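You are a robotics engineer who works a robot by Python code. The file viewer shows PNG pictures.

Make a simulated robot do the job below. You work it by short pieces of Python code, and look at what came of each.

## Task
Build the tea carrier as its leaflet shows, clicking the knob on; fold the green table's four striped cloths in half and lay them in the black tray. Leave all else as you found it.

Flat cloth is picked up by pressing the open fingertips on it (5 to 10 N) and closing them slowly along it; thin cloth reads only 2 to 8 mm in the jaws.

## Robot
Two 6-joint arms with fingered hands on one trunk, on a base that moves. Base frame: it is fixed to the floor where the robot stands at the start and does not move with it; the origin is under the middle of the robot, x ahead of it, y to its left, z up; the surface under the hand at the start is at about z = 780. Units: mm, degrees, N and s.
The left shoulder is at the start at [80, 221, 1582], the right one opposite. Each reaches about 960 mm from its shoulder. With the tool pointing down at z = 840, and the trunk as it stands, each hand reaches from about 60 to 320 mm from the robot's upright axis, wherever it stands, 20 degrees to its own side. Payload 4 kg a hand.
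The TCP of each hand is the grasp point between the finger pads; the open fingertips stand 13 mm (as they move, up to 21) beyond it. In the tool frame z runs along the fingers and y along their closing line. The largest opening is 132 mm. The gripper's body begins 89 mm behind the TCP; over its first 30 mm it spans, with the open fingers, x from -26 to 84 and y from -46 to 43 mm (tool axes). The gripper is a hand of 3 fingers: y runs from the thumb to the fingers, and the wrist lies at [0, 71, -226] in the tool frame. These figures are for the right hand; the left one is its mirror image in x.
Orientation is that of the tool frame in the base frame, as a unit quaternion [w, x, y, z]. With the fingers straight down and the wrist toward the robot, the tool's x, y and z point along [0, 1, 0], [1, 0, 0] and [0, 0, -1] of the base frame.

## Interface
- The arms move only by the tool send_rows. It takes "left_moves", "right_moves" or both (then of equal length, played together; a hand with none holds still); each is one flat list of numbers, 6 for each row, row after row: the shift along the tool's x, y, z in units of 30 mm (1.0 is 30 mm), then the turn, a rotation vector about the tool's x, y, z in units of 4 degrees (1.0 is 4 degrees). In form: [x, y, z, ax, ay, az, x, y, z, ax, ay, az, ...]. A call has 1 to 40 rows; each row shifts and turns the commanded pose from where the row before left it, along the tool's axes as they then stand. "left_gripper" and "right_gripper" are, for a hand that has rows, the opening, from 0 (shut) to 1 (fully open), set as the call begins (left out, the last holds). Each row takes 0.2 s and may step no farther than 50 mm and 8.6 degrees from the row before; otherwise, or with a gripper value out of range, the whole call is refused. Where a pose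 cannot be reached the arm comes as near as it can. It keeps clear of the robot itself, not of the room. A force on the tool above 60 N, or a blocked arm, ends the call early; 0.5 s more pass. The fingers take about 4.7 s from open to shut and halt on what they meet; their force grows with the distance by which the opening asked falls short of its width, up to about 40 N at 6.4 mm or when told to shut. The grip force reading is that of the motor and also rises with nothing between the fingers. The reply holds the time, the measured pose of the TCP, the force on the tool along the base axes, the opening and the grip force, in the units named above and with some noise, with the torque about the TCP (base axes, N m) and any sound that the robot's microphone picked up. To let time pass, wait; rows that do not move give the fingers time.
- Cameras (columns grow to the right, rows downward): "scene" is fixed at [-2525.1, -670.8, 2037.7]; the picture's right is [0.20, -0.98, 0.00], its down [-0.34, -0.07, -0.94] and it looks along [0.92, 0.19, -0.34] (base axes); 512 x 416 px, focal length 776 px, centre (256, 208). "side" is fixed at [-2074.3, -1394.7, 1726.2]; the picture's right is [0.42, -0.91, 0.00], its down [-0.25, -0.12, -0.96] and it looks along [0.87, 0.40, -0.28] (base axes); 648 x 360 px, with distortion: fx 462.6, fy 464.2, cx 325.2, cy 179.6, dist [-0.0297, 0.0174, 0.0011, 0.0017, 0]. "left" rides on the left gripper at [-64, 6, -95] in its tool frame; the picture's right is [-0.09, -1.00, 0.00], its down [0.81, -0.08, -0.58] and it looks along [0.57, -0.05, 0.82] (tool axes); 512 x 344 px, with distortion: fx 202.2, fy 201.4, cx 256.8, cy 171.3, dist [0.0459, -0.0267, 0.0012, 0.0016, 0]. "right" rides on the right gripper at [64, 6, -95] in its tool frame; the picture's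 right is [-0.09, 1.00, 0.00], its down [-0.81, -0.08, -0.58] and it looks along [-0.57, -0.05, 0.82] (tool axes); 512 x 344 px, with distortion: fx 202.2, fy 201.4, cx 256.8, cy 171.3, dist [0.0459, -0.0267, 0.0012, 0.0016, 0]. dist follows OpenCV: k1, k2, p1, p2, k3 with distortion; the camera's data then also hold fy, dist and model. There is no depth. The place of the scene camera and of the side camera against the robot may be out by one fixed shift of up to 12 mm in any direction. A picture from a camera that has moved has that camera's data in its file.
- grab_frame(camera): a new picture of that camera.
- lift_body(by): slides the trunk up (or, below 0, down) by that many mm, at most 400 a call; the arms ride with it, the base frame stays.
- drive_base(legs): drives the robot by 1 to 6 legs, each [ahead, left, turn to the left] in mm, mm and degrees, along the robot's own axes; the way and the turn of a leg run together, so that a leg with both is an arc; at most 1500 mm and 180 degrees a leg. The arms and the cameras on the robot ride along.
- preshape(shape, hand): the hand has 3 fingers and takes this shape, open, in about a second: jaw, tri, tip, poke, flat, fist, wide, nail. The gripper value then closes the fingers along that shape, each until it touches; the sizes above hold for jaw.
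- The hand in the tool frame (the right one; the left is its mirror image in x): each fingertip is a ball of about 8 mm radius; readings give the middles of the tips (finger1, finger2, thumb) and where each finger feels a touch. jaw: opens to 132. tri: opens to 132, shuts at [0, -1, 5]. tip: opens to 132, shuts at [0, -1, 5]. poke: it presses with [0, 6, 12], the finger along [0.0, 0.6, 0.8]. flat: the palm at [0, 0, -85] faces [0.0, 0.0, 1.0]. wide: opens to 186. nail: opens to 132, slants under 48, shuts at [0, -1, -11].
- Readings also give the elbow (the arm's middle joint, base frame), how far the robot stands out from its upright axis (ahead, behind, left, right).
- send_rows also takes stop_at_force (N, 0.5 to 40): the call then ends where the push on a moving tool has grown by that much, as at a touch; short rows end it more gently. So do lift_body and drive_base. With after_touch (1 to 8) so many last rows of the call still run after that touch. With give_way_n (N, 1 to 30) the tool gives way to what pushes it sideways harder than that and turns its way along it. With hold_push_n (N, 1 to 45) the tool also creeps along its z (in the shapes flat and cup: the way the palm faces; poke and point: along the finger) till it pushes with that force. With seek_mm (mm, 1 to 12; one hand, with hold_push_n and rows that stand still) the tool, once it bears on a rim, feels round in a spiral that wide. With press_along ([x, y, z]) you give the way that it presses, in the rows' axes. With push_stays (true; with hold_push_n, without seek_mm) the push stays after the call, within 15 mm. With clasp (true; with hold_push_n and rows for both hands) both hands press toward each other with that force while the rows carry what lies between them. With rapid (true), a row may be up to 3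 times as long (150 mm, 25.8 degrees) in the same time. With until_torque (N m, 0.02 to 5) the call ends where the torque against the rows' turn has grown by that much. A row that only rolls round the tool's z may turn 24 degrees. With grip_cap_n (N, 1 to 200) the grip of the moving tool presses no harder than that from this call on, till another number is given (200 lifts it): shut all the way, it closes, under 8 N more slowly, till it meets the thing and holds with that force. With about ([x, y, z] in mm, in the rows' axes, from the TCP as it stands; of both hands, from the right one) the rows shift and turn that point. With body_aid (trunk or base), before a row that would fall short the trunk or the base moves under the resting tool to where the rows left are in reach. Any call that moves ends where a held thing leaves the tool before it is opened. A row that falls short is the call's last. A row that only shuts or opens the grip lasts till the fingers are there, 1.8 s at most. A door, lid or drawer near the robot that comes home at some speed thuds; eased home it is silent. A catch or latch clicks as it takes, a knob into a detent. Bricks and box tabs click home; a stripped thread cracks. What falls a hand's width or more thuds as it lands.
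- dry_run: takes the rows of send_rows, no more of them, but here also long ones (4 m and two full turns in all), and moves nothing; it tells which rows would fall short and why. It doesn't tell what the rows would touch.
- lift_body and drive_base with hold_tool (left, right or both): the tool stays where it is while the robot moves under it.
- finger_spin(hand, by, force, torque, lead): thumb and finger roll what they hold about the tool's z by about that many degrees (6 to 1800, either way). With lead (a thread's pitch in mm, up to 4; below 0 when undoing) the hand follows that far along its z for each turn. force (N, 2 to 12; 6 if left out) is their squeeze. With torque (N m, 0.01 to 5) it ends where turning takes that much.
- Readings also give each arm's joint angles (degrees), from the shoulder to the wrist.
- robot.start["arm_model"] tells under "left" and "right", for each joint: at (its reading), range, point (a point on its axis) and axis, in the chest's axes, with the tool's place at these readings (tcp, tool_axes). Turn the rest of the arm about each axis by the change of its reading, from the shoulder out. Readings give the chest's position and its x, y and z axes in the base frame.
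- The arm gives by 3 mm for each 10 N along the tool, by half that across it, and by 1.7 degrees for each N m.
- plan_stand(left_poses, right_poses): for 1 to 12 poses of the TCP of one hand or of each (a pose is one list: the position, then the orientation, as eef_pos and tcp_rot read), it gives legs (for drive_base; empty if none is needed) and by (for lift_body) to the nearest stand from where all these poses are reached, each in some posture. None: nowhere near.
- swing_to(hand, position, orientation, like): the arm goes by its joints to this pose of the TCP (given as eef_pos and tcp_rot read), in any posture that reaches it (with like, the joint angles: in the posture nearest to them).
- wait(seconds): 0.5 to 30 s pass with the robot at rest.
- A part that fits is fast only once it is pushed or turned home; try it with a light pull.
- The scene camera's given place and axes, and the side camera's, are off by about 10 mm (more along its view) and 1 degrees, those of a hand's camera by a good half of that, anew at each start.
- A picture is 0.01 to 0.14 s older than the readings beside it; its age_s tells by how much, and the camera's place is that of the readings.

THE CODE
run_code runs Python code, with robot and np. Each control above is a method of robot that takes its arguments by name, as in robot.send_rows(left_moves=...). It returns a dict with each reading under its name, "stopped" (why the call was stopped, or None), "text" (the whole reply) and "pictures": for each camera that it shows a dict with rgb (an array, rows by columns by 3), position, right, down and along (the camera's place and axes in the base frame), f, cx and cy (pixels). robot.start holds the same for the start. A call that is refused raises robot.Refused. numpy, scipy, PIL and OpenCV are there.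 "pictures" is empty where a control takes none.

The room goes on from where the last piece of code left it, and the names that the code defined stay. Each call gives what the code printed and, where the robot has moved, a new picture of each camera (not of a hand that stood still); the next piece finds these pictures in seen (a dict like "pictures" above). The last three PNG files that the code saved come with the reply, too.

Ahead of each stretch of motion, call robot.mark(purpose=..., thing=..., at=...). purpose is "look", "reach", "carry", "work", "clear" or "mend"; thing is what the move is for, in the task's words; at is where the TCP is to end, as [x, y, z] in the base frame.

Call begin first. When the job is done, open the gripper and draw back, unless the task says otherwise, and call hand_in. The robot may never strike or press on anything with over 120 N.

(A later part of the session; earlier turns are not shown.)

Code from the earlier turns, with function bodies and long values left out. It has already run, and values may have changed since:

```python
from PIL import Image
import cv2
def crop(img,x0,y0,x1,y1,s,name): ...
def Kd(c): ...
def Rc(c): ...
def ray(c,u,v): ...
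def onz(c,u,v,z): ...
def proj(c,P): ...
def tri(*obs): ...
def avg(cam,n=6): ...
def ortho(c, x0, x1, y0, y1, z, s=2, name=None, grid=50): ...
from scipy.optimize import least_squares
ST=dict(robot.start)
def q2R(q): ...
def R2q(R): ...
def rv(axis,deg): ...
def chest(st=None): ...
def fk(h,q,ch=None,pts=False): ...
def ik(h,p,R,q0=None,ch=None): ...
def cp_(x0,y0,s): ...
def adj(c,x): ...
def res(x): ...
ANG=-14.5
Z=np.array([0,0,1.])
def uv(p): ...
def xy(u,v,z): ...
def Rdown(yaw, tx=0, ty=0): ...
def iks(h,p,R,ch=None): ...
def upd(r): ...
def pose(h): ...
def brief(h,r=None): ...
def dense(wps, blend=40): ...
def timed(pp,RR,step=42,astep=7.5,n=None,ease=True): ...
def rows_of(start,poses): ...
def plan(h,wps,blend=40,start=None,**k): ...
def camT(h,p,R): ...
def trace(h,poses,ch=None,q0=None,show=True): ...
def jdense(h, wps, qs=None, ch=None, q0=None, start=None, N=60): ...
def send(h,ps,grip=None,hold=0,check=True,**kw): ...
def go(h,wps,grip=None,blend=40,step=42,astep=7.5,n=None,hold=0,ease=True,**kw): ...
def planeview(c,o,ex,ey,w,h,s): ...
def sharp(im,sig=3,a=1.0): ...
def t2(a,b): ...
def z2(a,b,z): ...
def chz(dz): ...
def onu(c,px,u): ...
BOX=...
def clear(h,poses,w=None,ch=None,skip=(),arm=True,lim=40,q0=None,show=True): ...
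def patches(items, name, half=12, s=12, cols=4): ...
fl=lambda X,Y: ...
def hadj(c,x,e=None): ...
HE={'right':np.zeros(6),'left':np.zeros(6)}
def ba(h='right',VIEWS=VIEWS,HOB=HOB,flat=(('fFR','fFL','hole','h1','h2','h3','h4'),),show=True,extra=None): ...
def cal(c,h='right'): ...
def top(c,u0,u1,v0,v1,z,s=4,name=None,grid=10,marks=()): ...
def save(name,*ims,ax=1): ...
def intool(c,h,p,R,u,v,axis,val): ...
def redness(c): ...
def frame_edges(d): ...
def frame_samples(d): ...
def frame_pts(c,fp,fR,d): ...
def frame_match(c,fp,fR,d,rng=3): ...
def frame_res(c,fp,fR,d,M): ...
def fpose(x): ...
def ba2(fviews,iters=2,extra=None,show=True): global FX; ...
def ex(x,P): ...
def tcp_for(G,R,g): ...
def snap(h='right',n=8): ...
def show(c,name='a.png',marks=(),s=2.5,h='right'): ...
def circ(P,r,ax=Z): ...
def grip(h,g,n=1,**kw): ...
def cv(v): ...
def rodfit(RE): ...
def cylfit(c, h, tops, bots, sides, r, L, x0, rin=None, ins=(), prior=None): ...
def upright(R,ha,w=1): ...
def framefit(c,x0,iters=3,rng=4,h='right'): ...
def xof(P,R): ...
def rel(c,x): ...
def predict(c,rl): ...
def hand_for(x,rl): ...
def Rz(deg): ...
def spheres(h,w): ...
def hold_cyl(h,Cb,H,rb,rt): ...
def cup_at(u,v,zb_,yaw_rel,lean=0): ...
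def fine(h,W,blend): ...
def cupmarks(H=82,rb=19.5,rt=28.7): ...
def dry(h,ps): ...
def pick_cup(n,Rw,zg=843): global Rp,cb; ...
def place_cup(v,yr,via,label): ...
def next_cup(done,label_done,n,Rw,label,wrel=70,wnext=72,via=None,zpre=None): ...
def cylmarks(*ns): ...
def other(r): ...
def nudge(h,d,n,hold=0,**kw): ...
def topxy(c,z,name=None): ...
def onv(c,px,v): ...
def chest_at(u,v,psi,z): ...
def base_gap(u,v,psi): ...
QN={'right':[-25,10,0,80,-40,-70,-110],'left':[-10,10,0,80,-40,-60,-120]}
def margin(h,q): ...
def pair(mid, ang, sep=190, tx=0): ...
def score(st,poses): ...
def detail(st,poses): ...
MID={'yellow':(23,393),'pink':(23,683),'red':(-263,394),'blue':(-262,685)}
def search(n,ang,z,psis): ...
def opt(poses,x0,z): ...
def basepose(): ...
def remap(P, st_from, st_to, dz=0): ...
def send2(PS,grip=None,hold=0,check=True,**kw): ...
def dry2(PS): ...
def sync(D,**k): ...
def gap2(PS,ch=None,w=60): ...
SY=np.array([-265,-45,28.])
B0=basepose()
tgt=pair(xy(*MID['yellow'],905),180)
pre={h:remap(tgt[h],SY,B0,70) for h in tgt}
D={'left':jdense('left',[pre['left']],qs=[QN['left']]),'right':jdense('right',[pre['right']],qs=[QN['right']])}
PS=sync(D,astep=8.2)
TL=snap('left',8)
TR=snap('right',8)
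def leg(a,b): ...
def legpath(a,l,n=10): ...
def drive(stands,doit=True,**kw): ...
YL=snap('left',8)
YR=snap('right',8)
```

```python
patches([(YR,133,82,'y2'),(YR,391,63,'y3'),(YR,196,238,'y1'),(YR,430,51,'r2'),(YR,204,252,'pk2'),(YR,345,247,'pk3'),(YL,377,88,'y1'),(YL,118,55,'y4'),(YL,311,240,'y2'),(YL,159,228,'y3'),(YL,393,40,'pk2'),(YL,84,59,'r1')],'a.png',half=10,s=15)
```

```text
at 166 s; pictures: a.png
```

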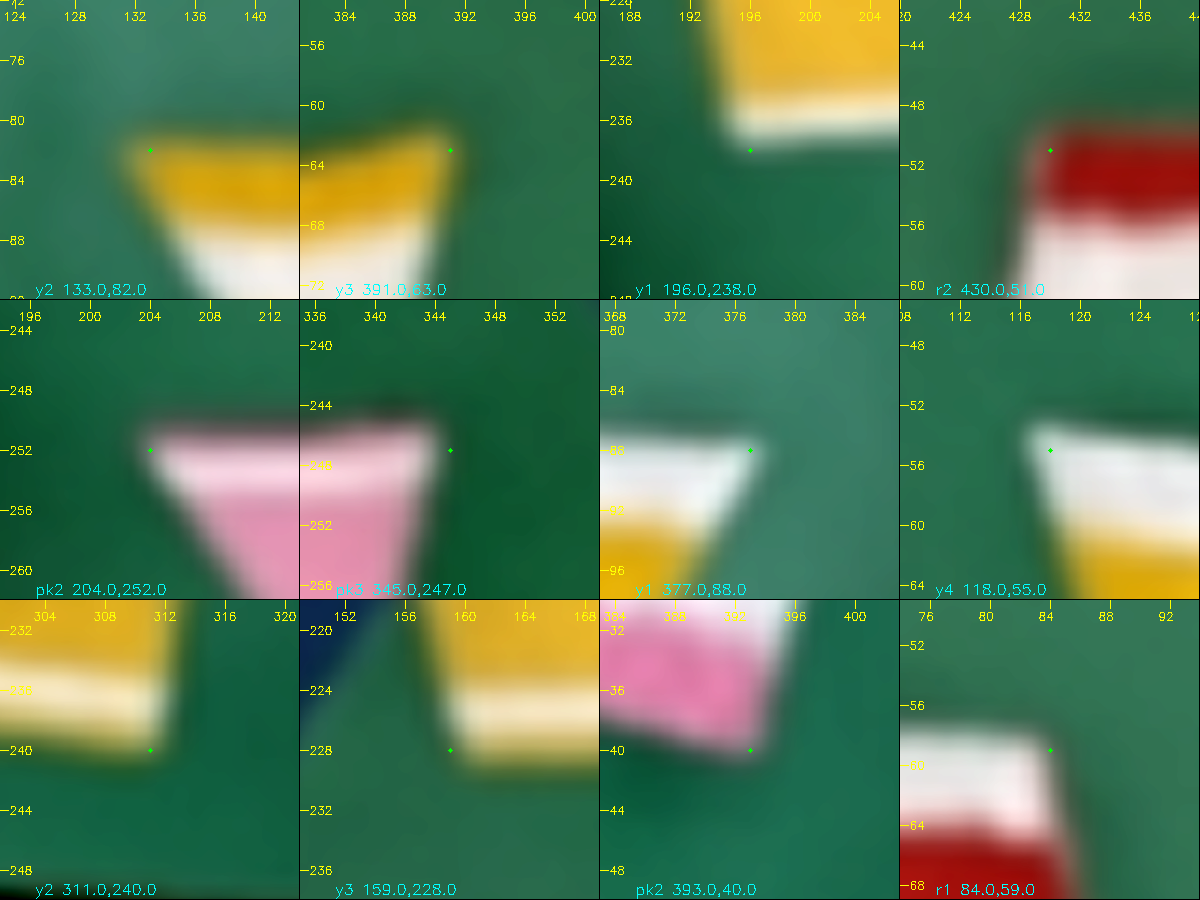

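```python
f2=lambda X,Y:(511-(X/2-.5),343-(Y/2-.5))
OBS={'y1':[('right',YR,194.8,237.8),('left',YL,378.3,87.3),('left',TL,*f2(929,557))],
'y2':[('right',YR,130.8,81.2),('left',YL,311.5,240.8),('right',TR,*f2(160,641))],
'y3':[('right',YR,391.8,61.4),('left',YL,159.7,229)],
'pk2':[('right',YR,202.8,250.5),('left',YL,393.7,40.7),('left',TL,*f2(976,631))],
'y4':[('left',YL,116.3,53.3)],'r2':[('right',YR,429,49.3)],'r1':[('left',YL,83.7,58.1)],'pk3':[('right',YR,344.3,245.2)]}
pn=list(OBS)
LT=[(TL['tips'][2],f2(392,347)),(TL['tips'][0],f2(660,403)),(TL['tips'][1],f2(651,333))]
def res(x):
    r=[]; P=x[7:].reshape(-1,2)
    for i,n in enumerate(pn):
        for h,c,u,v in OBS[n]: r+=list((proj(hadj(c,x[:6] if h=='left' else HE['right']),xy(*P[i],x[6]))[0]-[u,v])/0.8)
    for t,px in LT: r+=list((proj(hadj(TL,x[:6]),TL['tcp'][0]+TL['tcp'][1]@np.array(t))[0]-px)/1.5)
    return np.r_[r,x[:3]/.5,x[3:6]/3.5]
P0=np.array([uv(onz(OBS[n][0][1],*OBS[n][0][2:],780))[:2] for n in pn])
s=least_squares(res,np.r_[np.zeros(6),780,P0.ravel()],loss='soft_l1'); HE['left']=s.x[:6]; print(s.cost,np.round(s.x[:7],2).tolist()); print(dict(zip(pn,s.x[7:].reshape(-1,2))))
ZT=s.x[6]
save('a.png',top(cal(YL,'left'),-150,200,230,570,ZT,1.8,grid=20),top(cal(YR),-150,200,230,570,ZT,1.8,grid=20))
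save('b.png',top(cal(TL,'left'),180,590,250,640,812,1.5,grid=20),top(cal(TR),180,590,250,640,812,1.5,grid=20))
save('c.png',top(cal(TL,'left'),180,590,250,640,783,1.5,grid=20),top(cal(TR),180,590,250,640,783,1.5,grid=20))
```

```text
3.5092049425703884 [0.08, 0.09, 0.27, 3.51, -0.95, -0.03, 781.57]
{'y1': array([153.3, 514.9]), 'y2': array([147.6, 264.1]), 'y3': array([-105.6,  272.1]), 'pk2': array([149.3, 555. ]), 'y4': array([-100.3,  522. ]), 'r2': array([-136.9,  265.2]), 'r1': array([-131.8,  515.3]), 'pk3': array([-104.4,  562.9])}
at 166 s; pictures: a.png, b.png, c.png
```

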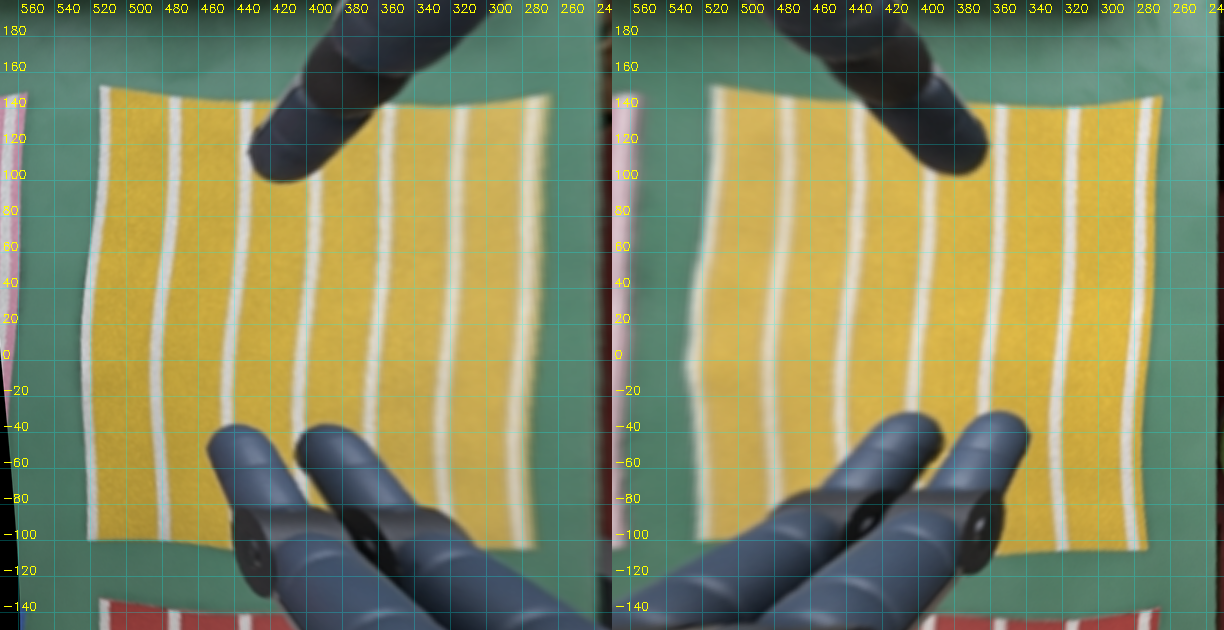

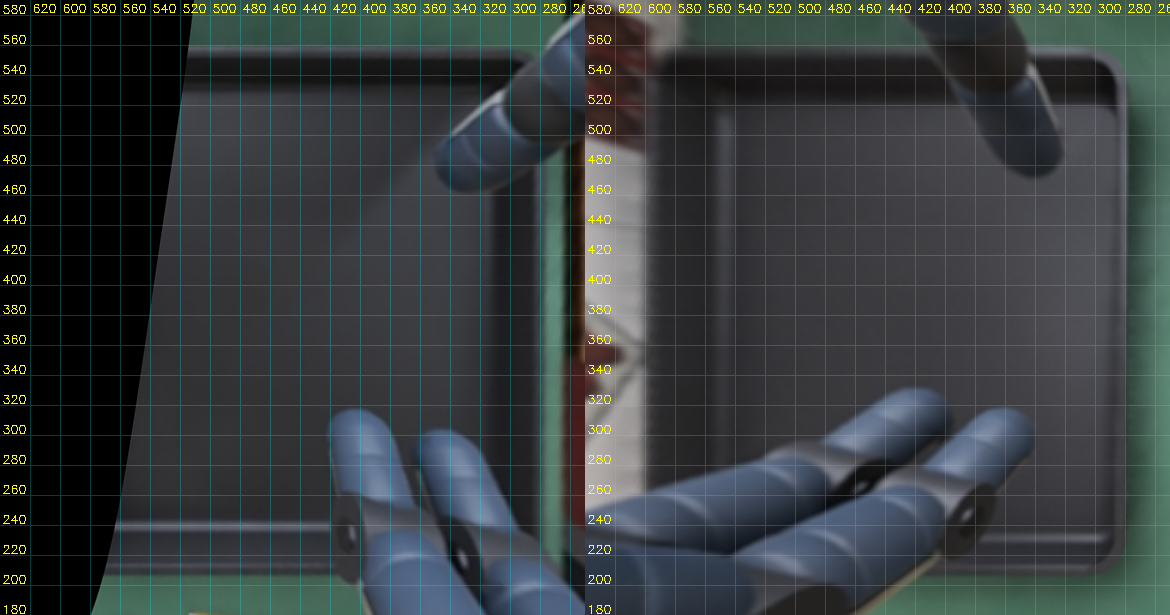

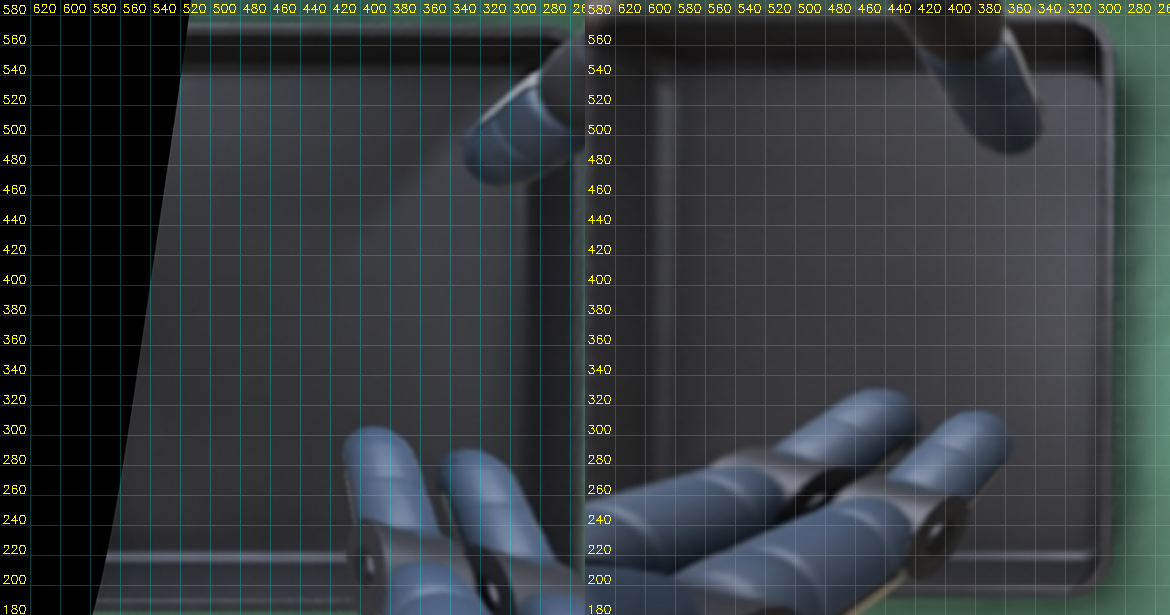

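```python
def go2(W,blend=30,grip=None,hold=0,step=42,astep=7.5,ease=True,n=None,chk=True,lim=30,skip=('table',),**kw):
    D={h:dense([pose(h)]+[w[h] for w in W],blend) for h in('left','right')}
    PS=sync(D,step=step,astep=astep,ease=ease) if n is None else {h:timed(*D[h],step=step,astep=astep,ease=ease,n=n) for h in D}
    if chk:
        for h in PS:
            b,e=clear(h,PS[h],lim=lim,skip=skip); assert e<1.5 and all(x[0]>2 for x in b.values()),(h,e,b)
    return send2(PS,grip,hold,**kw)
def still2(n,grip=None,**kw):
    a={h+'_moves':[0.]*6*n for h in('left','right')}
    if grip is not None: a.update(left_gripper=float(grip),right_gripper=float(grip))
    r=upd(robot.send_rows(**a,**kw))
    for h in('left','right'): brief(h)
    print(other(r)); return r
def both(n=4): return snap('left',n),snap('right',n)
def show2(L,R_,name='a.png',s=1.25):
    save(name,*[cv2.resize(c['rgb'],None,fx=s,fy=s,interpolation=cv2.INTER_CUBIC)[::-1,::-1] for c in (L,R_)])
Pk=pair(xy(22.8,397.5,801),178.7,191)
robot.mark(purpose='reach',thing='the yellow striped cloth',at=(Pk['right'][0]-7*Z).tolist())
go2([Pk],step=30)
robot.mark(purpose='work',thing='the yellow striped cloth, pinched along its midline to fold it',at=(Pk['right'][0]-7*Z).tolist())
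r=still2(5,hold_push_n=7)
L_,R_=both(); show2(L_,R_)
```

```text
n 5 ikerr 0.0 {} ('qmin', array([ 22.,   2.,  85.,  30., -76., 120.]), 'qmax', array([ 22.,   2., 101.,  34., -65., 130.]))
n 5 ikerr 0.0 {} ('qmin', array([-58.,  19.,  60., -40., -92., -99.]), 'qmax', array([-57.,  21.,  79., -40., -81., -87.]))
left t 167.9 uvz [ 25.  492.9 800.4] xyz [147.6 470.9 800.4] F [0.2, 0.3, -0.1] M [-0.03, 0.01, 0.01] w 59.8 gf 0.1 q [22.6, 2.0, 0.0, 85.8, 33.9, -64.6, 119.5] stop None
right t 167.9 uvz [ 20.6 301.4 800.3] xyz [ 95.4 286.6 800.3] F [0.1, 0.9, 1.0] M [-0.12, 0.07, -0.01] w 59.5 gf 0.0 q [-57.8, 21.1, 0.0, 60.3, -40.3, -81.5, -86.6] stop None
left t 169.3 uvz [ 24.8 492.5 795. ] xyz [147.3 470.6 795. ] F [-0.6, 0.4, 7.7] M [-0.09, 0.2, -0.01] w 59.8 gf 0.1 q [22.5, 2.2, 0.0, 84.5, 33.9, -63.7, 119.0] stop None
right t 169.3 uvz [ 20.1 301.2 795. ] xyz [ 94.9 286.6 795. ] F [0.6, -0.5, 2.7] M [-0.1, 0.24, 0.01] w 59.5 gf 0.1 q [-57.8, 21.5, 0.0, 58.7, -40.4, -80.5, -85.8] stop None
[]
at 169 s; pictures: scene, right, left, side, a.png
```

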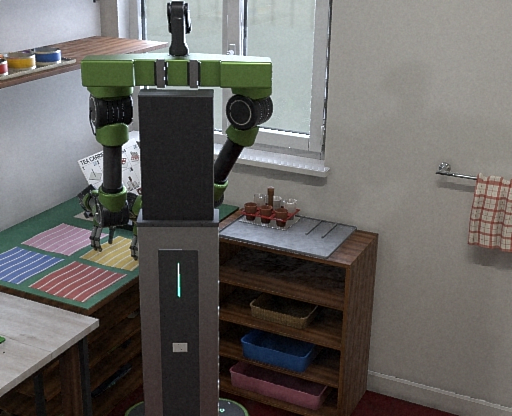

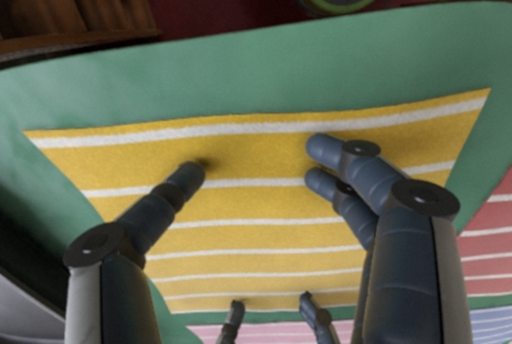

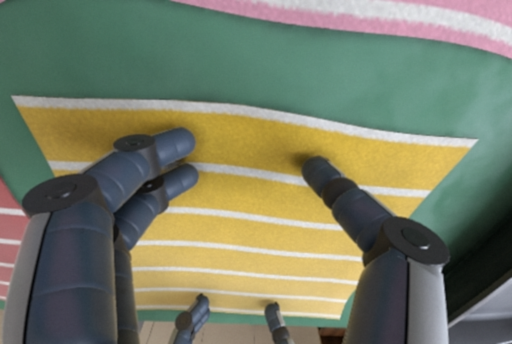

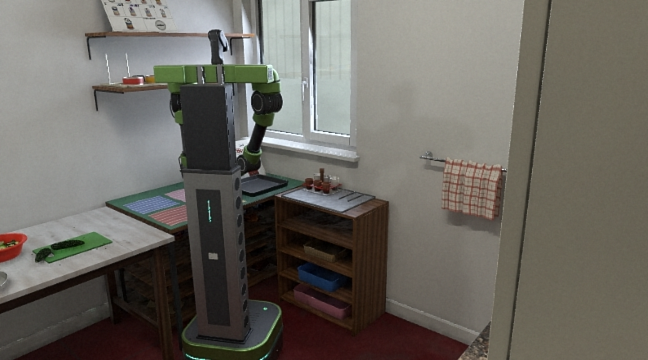

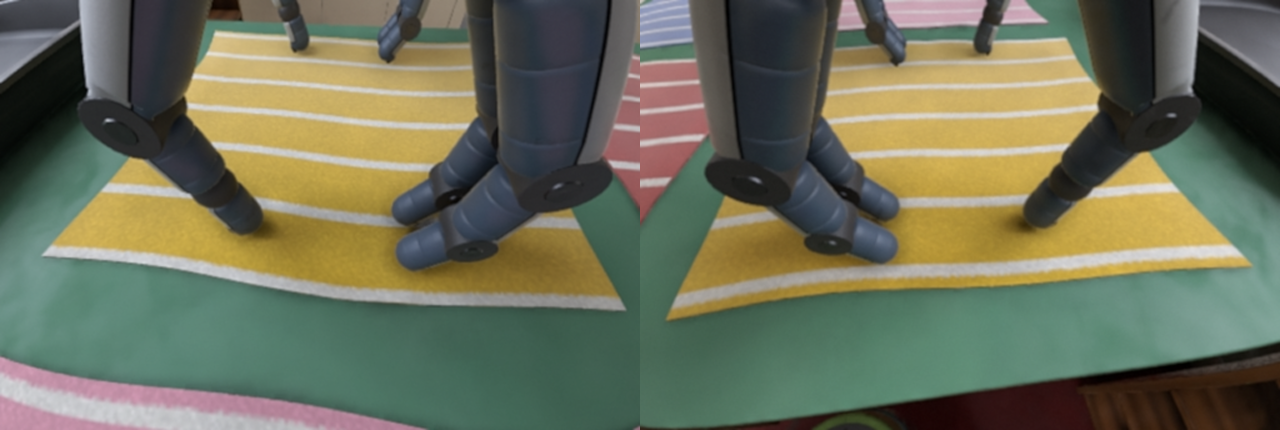

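```python
rows=[0,0,0,-0.2,0,0]+[0.]*18
r=upd(robot.send_rows(left_moves=rows,right_moves=rows,hold_push_n=7)); brief('left'); brief('right')
r=still2(12,grip=0,hold_push_n=7,grip_cap_n=25)
print(ST['left_fingertips'],ST['right_fingertips'])
L_,R_=both(); show2(L_,R_)
```

```text
left t 170.8 uvz [ 24.9 492.4 794.9] xyz [147.4 470.5 794.9] F [-0.5, 0.7, 6.9] M [-0.11, -0.02, -0.02] w 60.2 gf 0.0 q [22.4, 2.5, 0.0, 84.3, 33.7, -63.9, 119.2] stop None
right t 170.8 uvz [ 20.7 301.3 795.1] xyz [ 95.5 286.5 795.1] F [-0.7, -1.0, 7.2] M [-0.17, 0.1, 0.06] w 59.2 gf 0.0 q [-57.5, 21.8, 0.0, 58.3, -40.1, -80.5, -86.3] stop None
left t 173.1 uvz [ 24.5 492.1 795.3] xyz [146.9 470.3 795.3] F [0.7, -0.8, 0.0] M [0.09, 0.1, 0.0] w 20.7 gf 25.2 q [22.4, 2.3, 0.0, 84.6, 33.5, -64.2, 119.5] stop stopped in row 1 (right hand): the held thing left the tool; the commanded pose is now the measured one
right t 173.1 uvz [ 20.5 302.  794.7] xyz [ 95.5 287.2 794.7] F [0.4, 1.9, 5.1] M [-0.14, 0.03, -0.06] w 10.2 gf 0.1 q [-57.6, 21.7, 0.0, 58.6, -40.0, -80.4, -86.2] stop stopped in row 1 (right hand): the held thing left the tool; the commanded pose is now the measured one
['stopped in row 1 (right hand): the held thing left the tool; the commanded pose is now the measured one']
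[[-11.7, 7.8, -0.5], [11.2, 1.6, -0.5], [0.0, -12.8, -2.6]] [[12.0, 13.4, 4.8], [-11.5, 8.0, 5.6], [0.3, -13.9, 4.0]]
at 173 s; pictures: scene, right, left, side, a.png
```

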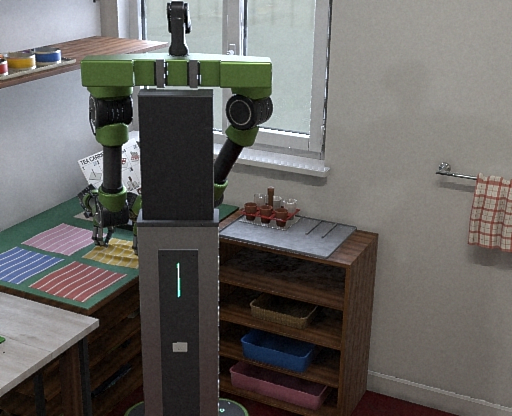

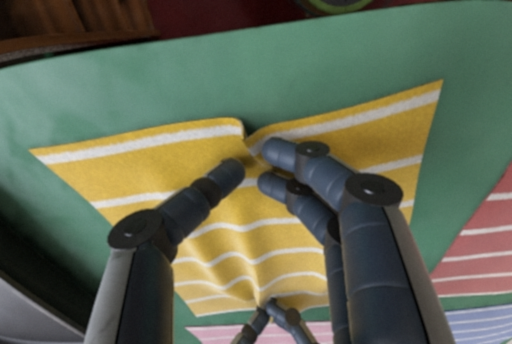

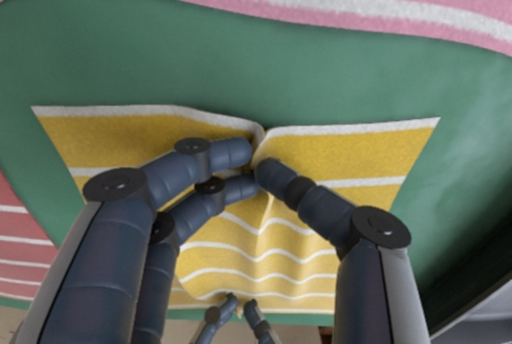

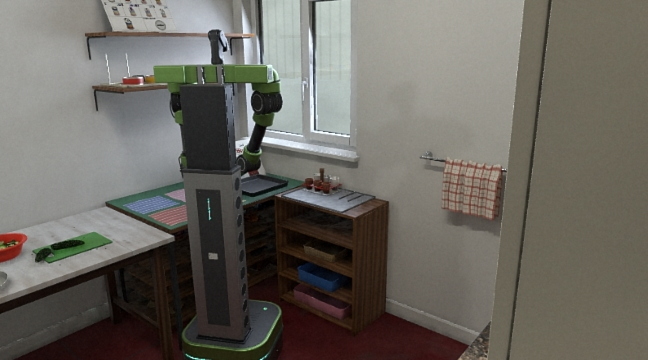

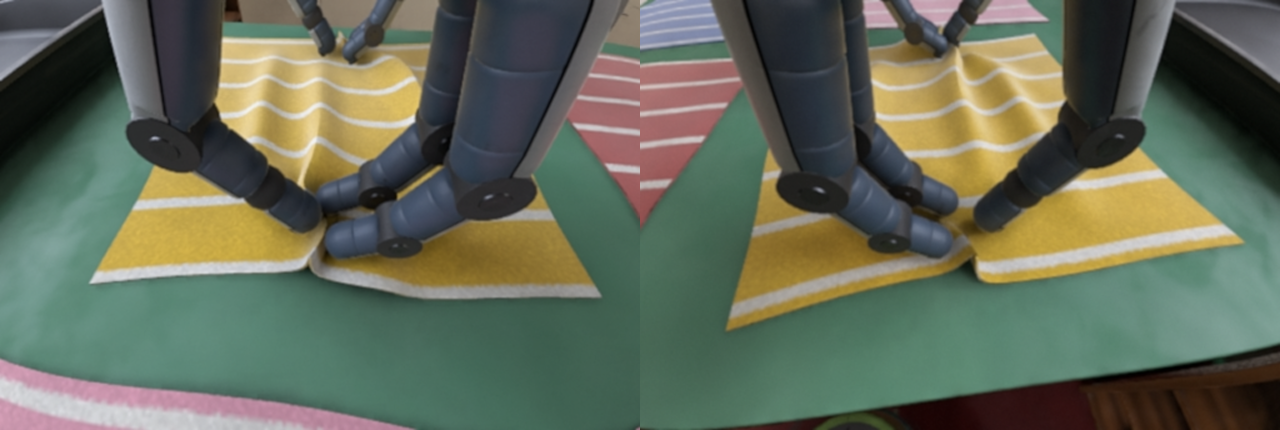

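```python
print(r['text'])
L_,R_=both(10)
def zoom2(L,R_,name='a.png',box=(176,90,336,260),s=4):
    x0,y0,x1,y1=box
    save(name,*[sharp(cv2.resize(np.ascontiguousarray(c['rgb'][y0:y1,x0:x1]),None,fx=s,fy=s,interpolation=cv2.INTER_CUBIC),4,.6)[::-1,::-1] for c in (L,R_)])
zoom2(L_,R_); zoom2(L_,R_,'b.png',(196,250,316,340),5.3)
save('c.png',top(cal(L_,'left'),-150,200,230,570,ZT,1.8,grid=20),top(cal(R_),-150,200,230,570,ZT,1.8,grid=20))
```

```text
time: 173.1
left_eef_pos: [146.9, 470.3, 795.3]
left_tcp_rot: [-0.003, -0.604, 0.797, 0.004]
left_contact_force: [0.7, -0.8, 0.0]
left_moment: [0.09, 0.1, 0.0]
left_grip_width: 20.7
left_gripper_force: 25.2
left_shape: jaw
left_fingertips: [[-11.7, 7.8, -0.5], [11.2, 1.6, -0.5], [0.0, -12.8, -2.6]]
left_joint angles: [22.4, 2.3, 0.0, 84.6, 33.5, -64.2, 119.5]
left_elbow: [-195.0, 288.0, 1079.0]
right_eef_pos: [95.5, 287.2, 794.7]
right_tcp_rot: [-0.004, -0.605, 0.796, 0.004]
right_contact_force: [0.4, 1.9, 5.1]
right_moment: [-0.14, 0.03, -0.06]
right_grip_width: 10.2
right_gripper_force: 0.1
right_shape: jaw
right_fingertips: [[12.0, 13.4, 4.8], [-11.5, 8.0, 5.6], [0.3, -13.9, 4.0]]
right_joint angles: [-57.6, 21.7, 0.0, 58.6, -40.0, -80.4, -86.2]
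right_elbow: [-78.0, -9.0, 1117.0]
left joints allow a turn about the tool's z of: [100.0, -40.0]
right joints allow a turn about the tool's z of: [70.0, -70.0]
trunk travel left (down, up): [-704.0, 136.0]
robot x, y, heading: [-263.0, 21.1, 13.5]
stands out: [560.0, 290.0, 440.0, 320.0]
chest position: [-262.0, 25.1, 1451.8]
chest axes: [[0.9719, 0.2352, -0.0014], [-0.2352, 0.9719, -0.0011], [0.0011, 0.0015, 1.0]]
stopped in row 1 (right hand): the held thing left the tool; the commanded pose is now the measured one
at 173 s; pictures: a.png, b.png, c.png
```

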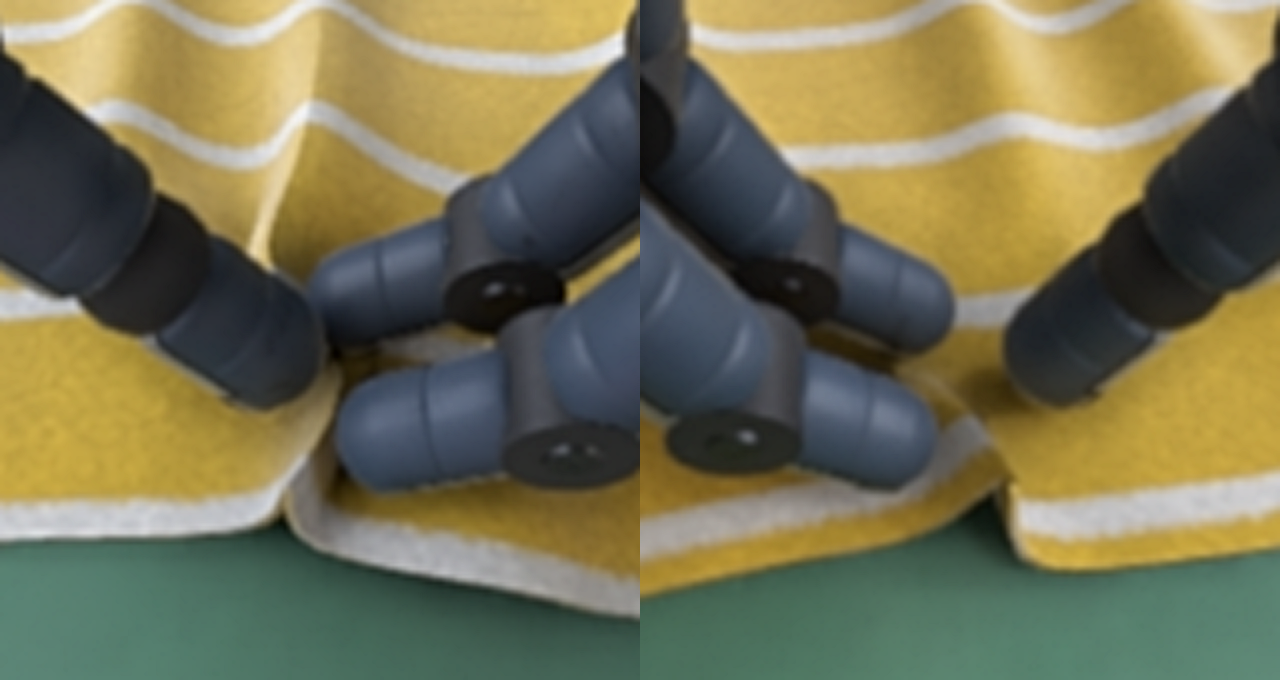

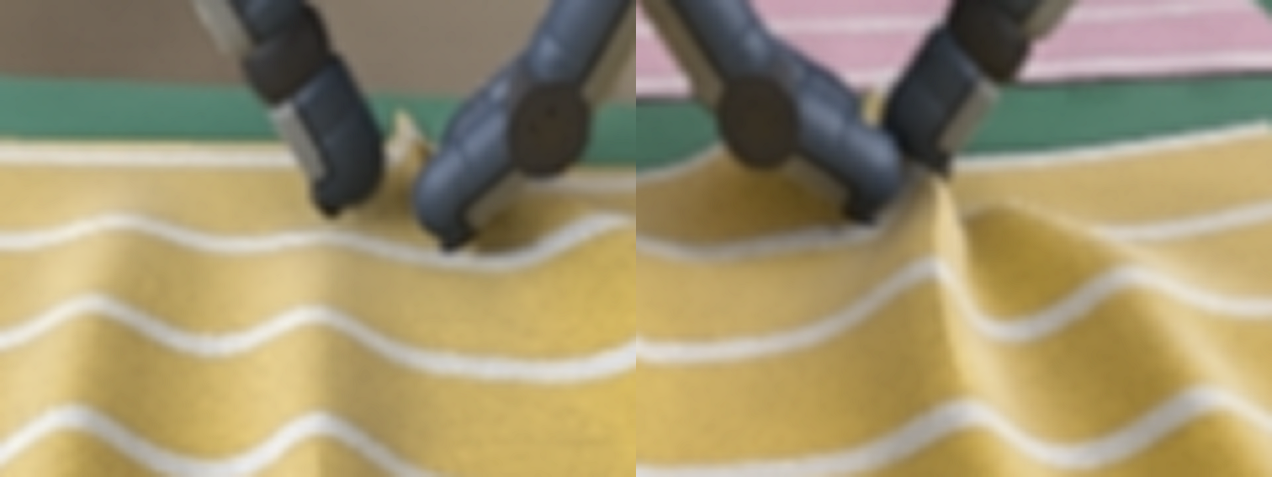

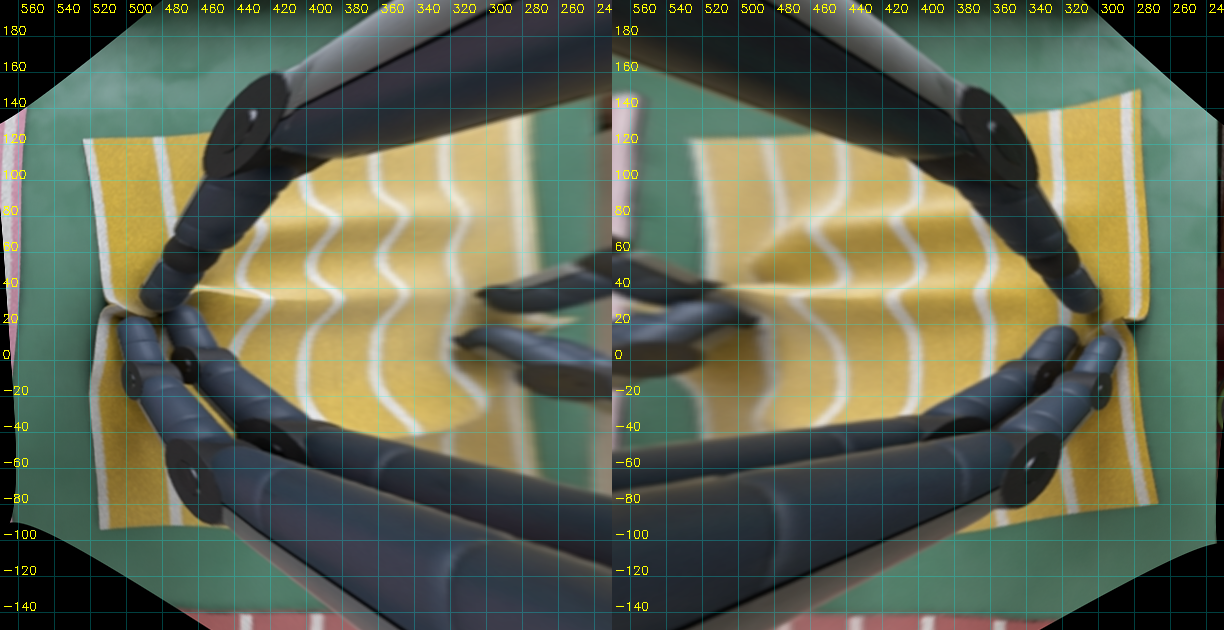

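```python
r=upd(robot.send_rows(right_moves=[0.]*6*6,right_gripper=0.,hold_push_n=7,grip_cap_n=25)); brief('right'); brief('left'); print(other(r),ST['left_fingertips'],ST['right_fingertips'])
L_,R_=both(8); zoom2(L_,R_); zoom2(L_,R_,'b.png',(196,250,316,340),5.3)
```

```text
right t 174.8 uvz [ 19.5 302.1 795.2] xyz [ 94.5 287.6 795.2] F [-1.7, 1.2, 6.3] M [-0.12, 0.26, -0.06] w 0.0 gf 25.6 q [-57.5, 21.8, 0.0, 58.5, -39.7, -80.5, -86.4] stop None
left t 174.8 uvz [ 24.3 492.2 795.6] xyz [146.8 470.4 795.6] F [-0.3, -0.5, 1.0] M [0.05, 0.02, 0.0] w 9.5 gf 25.3 q [22.4, 2.4, 0.0, 84.6, 33.5, -64.2, 119.6] stop None
[] [[-12.8, 4.7, 1.1], [11.2, 0.2, 3.9], [-0.3, -12.5, 1.2]] [[12.2, 10.7, 5.4], [-11.5, 1.7, 2.9], [0.3, -1.6, 3.3]]
at 175 s; pictures: scene, right, left, side, a.png, b.png
```

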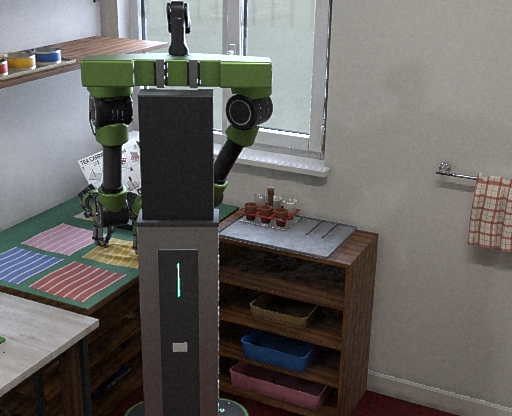

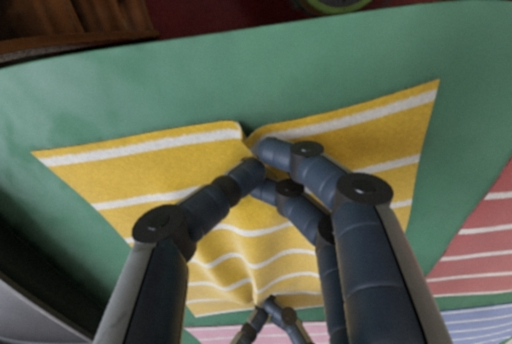

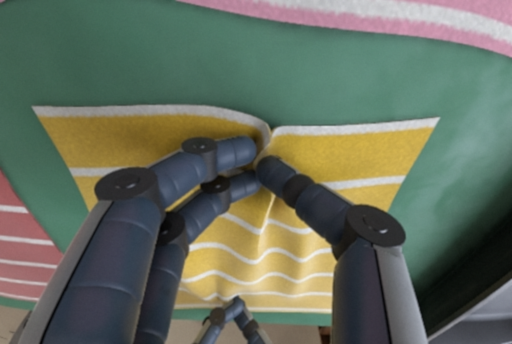

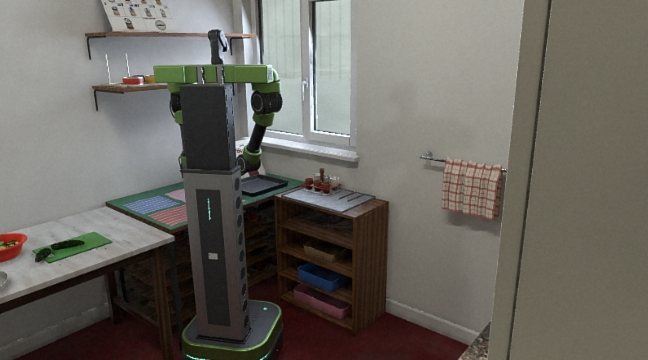

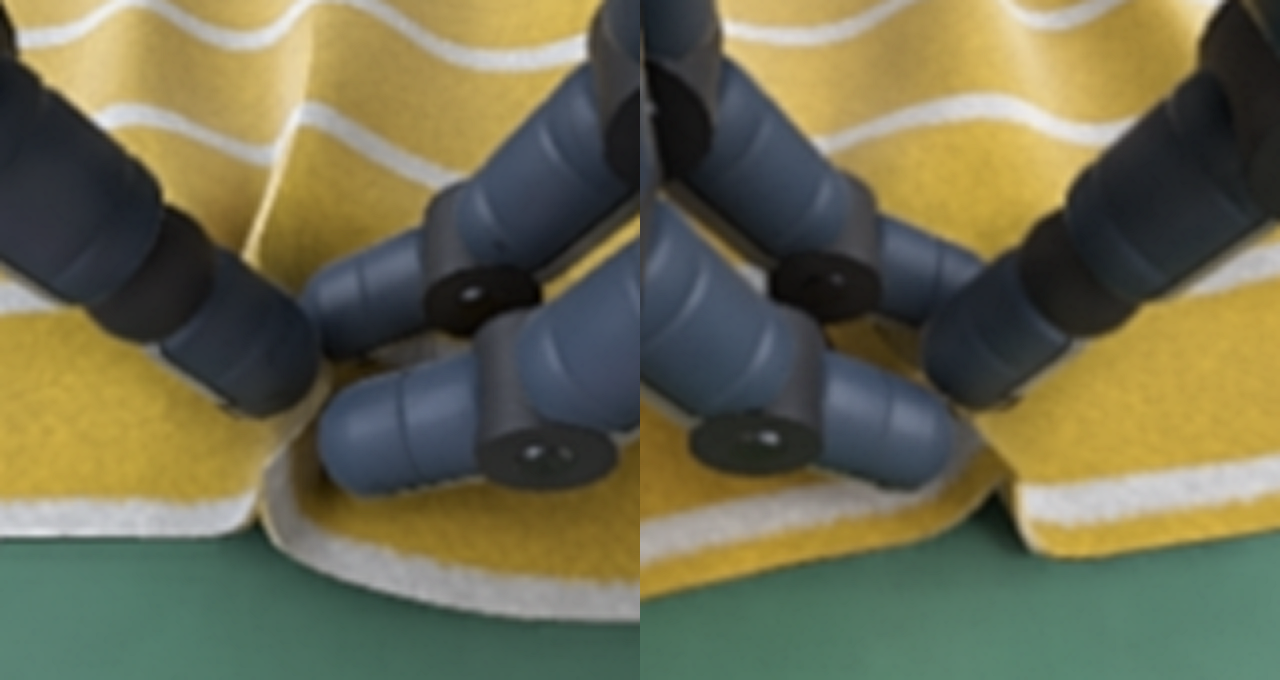

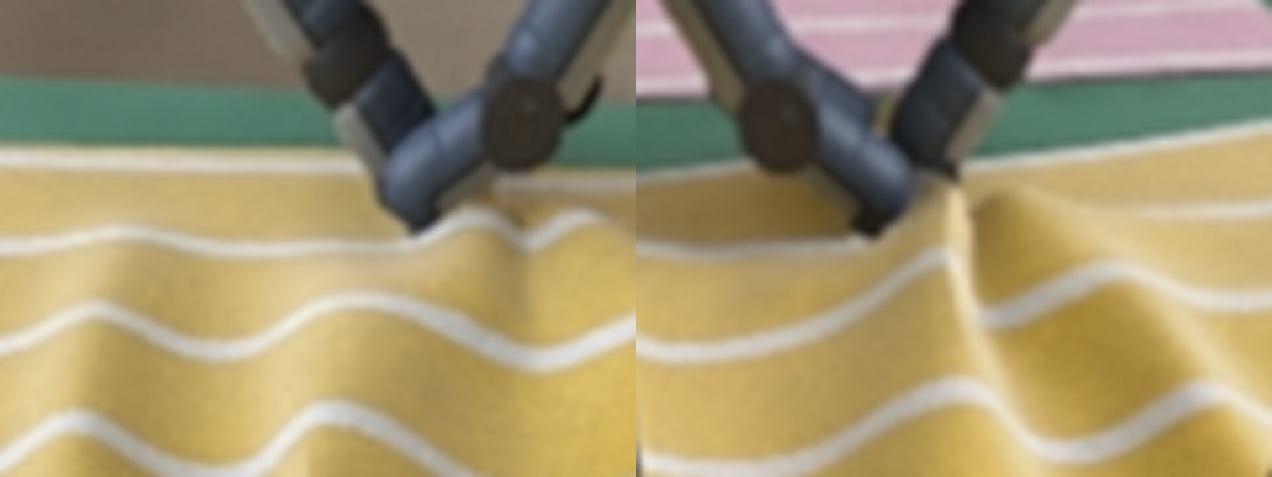

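```python
def shift2(d): return {h:(pose(h)[0]+np.array(d,float),pose(h)[1]) for h in('left','right')}
go2([shift2(28*Z)],step=8)
print(ST['left_fingertips'],ST['right_fingertips'])
L_,R_=both(6); zoom2(L_,R_); show2(L_,R_,'b.png')
```

```text
n 5 ikerr 0.0 {} ('qmin', array([ 22.,   2.,  85.,  32., -68., 120.]), 'qmax', array([ 22.,   3.,  89.,  33., -64., 123.]))
n 5 ikerr 0.0 {} ('qmin', array([-57.,  21.,  59., -40., -84., -90.]), 'qmax', array([-57.,  22.,  65., -39., -81., -87.]))
left t 176.1 uvz [ 24.7 492.4 822.9] xyz [147.2 470.5 822.9] F [0.0, 0.6, -0.2] M [-0.09, 0.0, -0.03] w 9.5 gf 25.1 q [22.3, 1.8, 0.0, 89.9, 32.3, -68.2, 122.4] stop None
right t 176.1 uvz [ 20.1 301.3 820.1] xyz [ 94.9 286.7 820.1] F [-0.1, 0.9, 0.4] M [-0.14, 0.03, -0.05] w 0.0 gf 25.1 q [-57.6, 20.4, 0.0, 64.9, -39.5, -84.5, -89.5] stop None
[[-12.8, 4.7, 1.1], [11.2, 0.2, 3.9], [-0.3, -12.5, 1.2]] [[11.9, 9.6, 6.0], [-11.5, 1.7, 2.9], [0.3, -1.6, 3.3]]
at 176 s; pictures: scene, right, left, side, a.png, b.png
```

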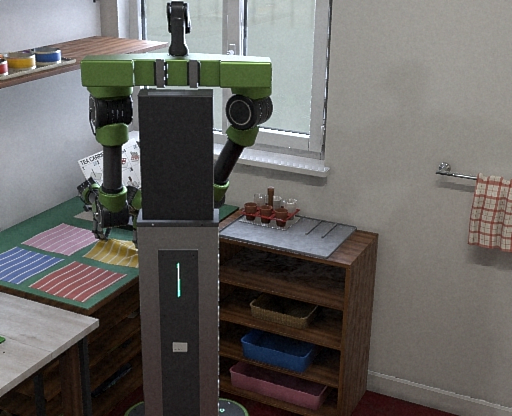

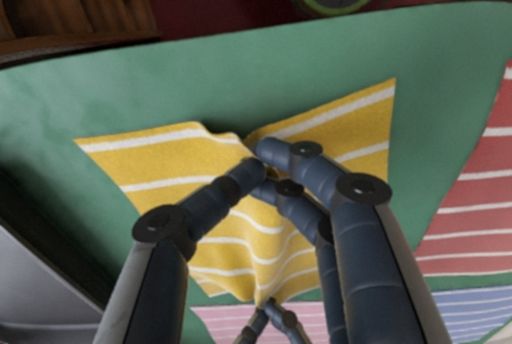

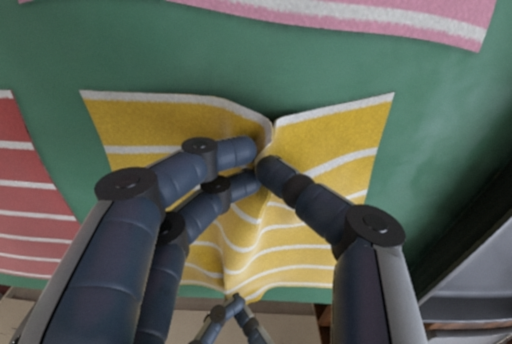

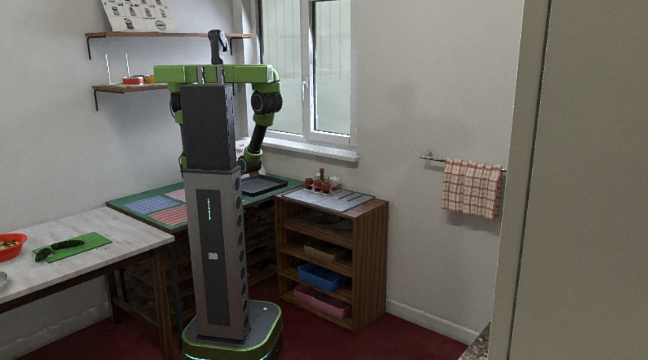

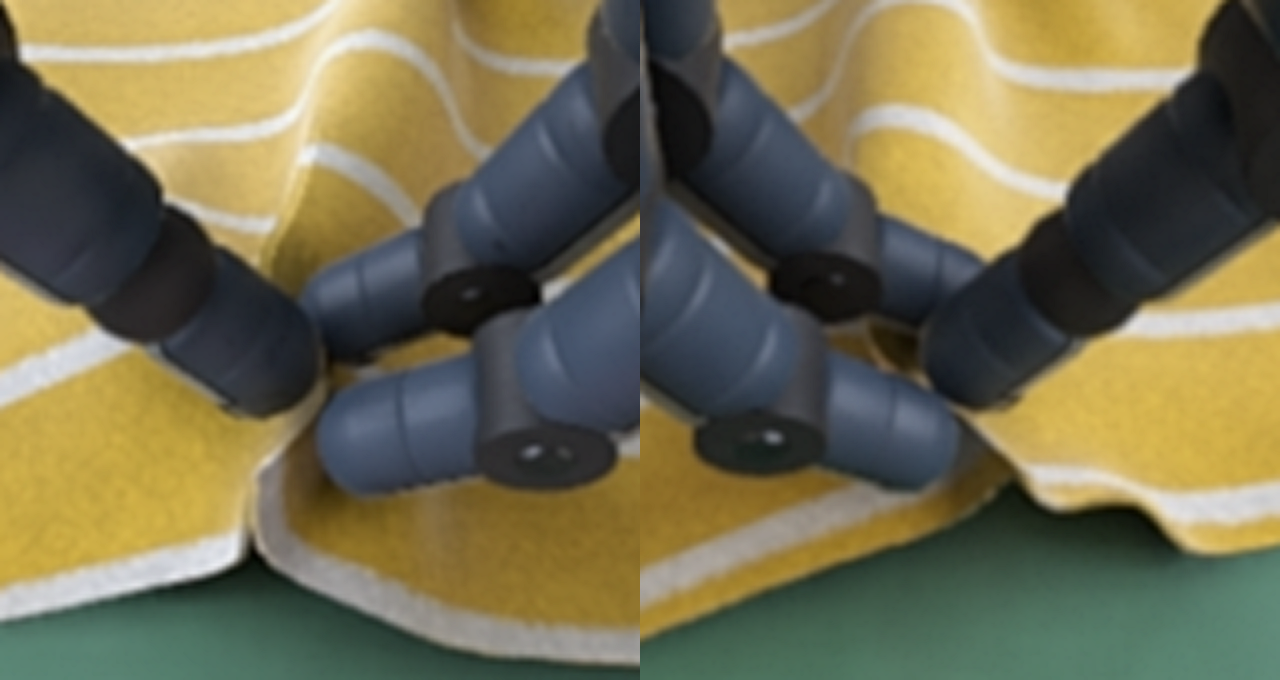

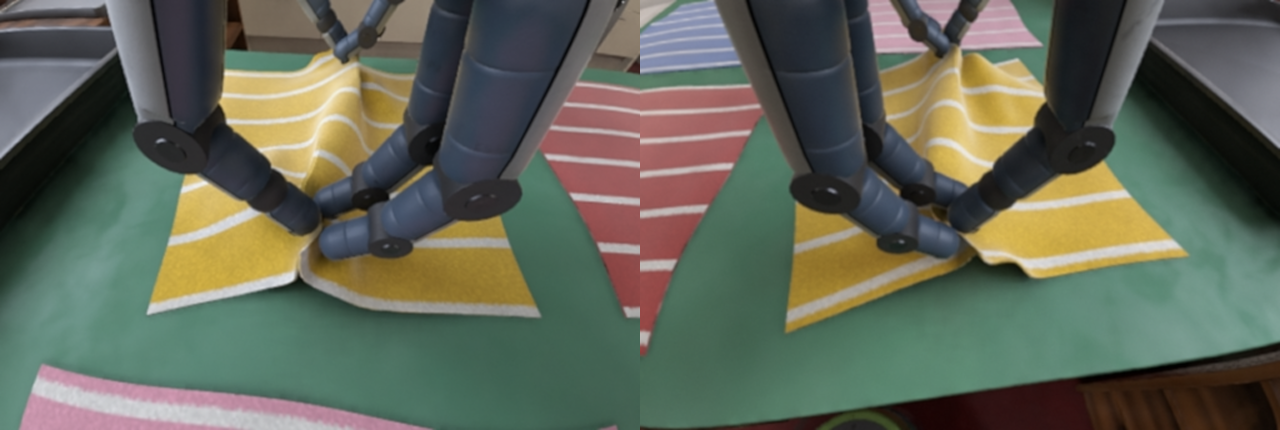

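```python
import inspect
print(brief('left')); print(brief('right')); print(basepose())
```

```text
left t 176.1 uvz [ 24.7 492.4 822.9] xyz [147.2 470.5 822.9] F [0.0, 0.6, -0.2] M [-0.09, 0.0, -0.03] w 9.5 gf 25.1 q [22.3, 1.8, 0.0, 89.9, 32.3, -68.2, 122.4] stop None
None
right t 176.1 uvz [ 20.1 301.3 820.1] xyz [ 94.9 286.7 820.1] F [-0.1, 0.9, 0.4] M [-0.14, 0.03, -0.05] w 0.0 gf 25.1 q [-57.6, 20.4, 0.0, 64.9, -39.5, -84.5, -89.5] stop None
None
[-260.   -45.4   28. ]
at 176 s; pictures: none, as the robot has not moved
```

```python
pl,Rl=pose('left'); pr,Rr=pose('right')
zl=962
W=[{'left':(np.r_[pl[:2],zl],Rl),'right':(np.r_[pr[:2],zl],Rr)}]
robot.mark(purpose='work',thing='yellow striped cloth',at=[float(x) for x in W[0]['right'][0]])
r=go2(W,step=22)
print(other(r))
L,R=both(3); show2(L,R,'h.png')
Image.fromarray(np.array(avg('side',3)['rgb']).astype(np.uint8)).resize((1296,720),Image.LANCZOS).save('s.png')
```

```text
n 8 ikerr 0.0 {} ('qmin', array([ 22.,   2.,  91.,  30., -88., 124.]), 'qmax', array([ 22.,   5., 110.,  32., -69., 135.]))
n 8 ikerr 0.0 {} ('qmin', array([ -57.,   19.,   67.,  -40., -102., -105.]), 'qmax', array([-57.,  21.,  88., -39., -86., -91.]))
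left t 178.5 uvz [ 24.8 492.6 961.9] xyz [147.3 470.7 961.9] F [0.2, -0.2, -0.4] M [0.03, 0.03, 0.01] w 9.5 gf 25.3 q [22.3, 4.3, 0.0, 110.4, 29.8, -88.0, 134.4] stop None
right t 178.5 uvz [ 20.5 301.3 961.9] xyz [ 95.3 286.6 961.9] F [0.2, 0.6, -0.1] M [-0.08, 0.04, -0.04] w 0.0 gf 24.9 q [-57.6, 20.7, 0.0, 88.3, -40.4, -102.7, -104.7] stop None
[]
at 180 s; pictures: scene, right, left, side, h.png, s.png
```

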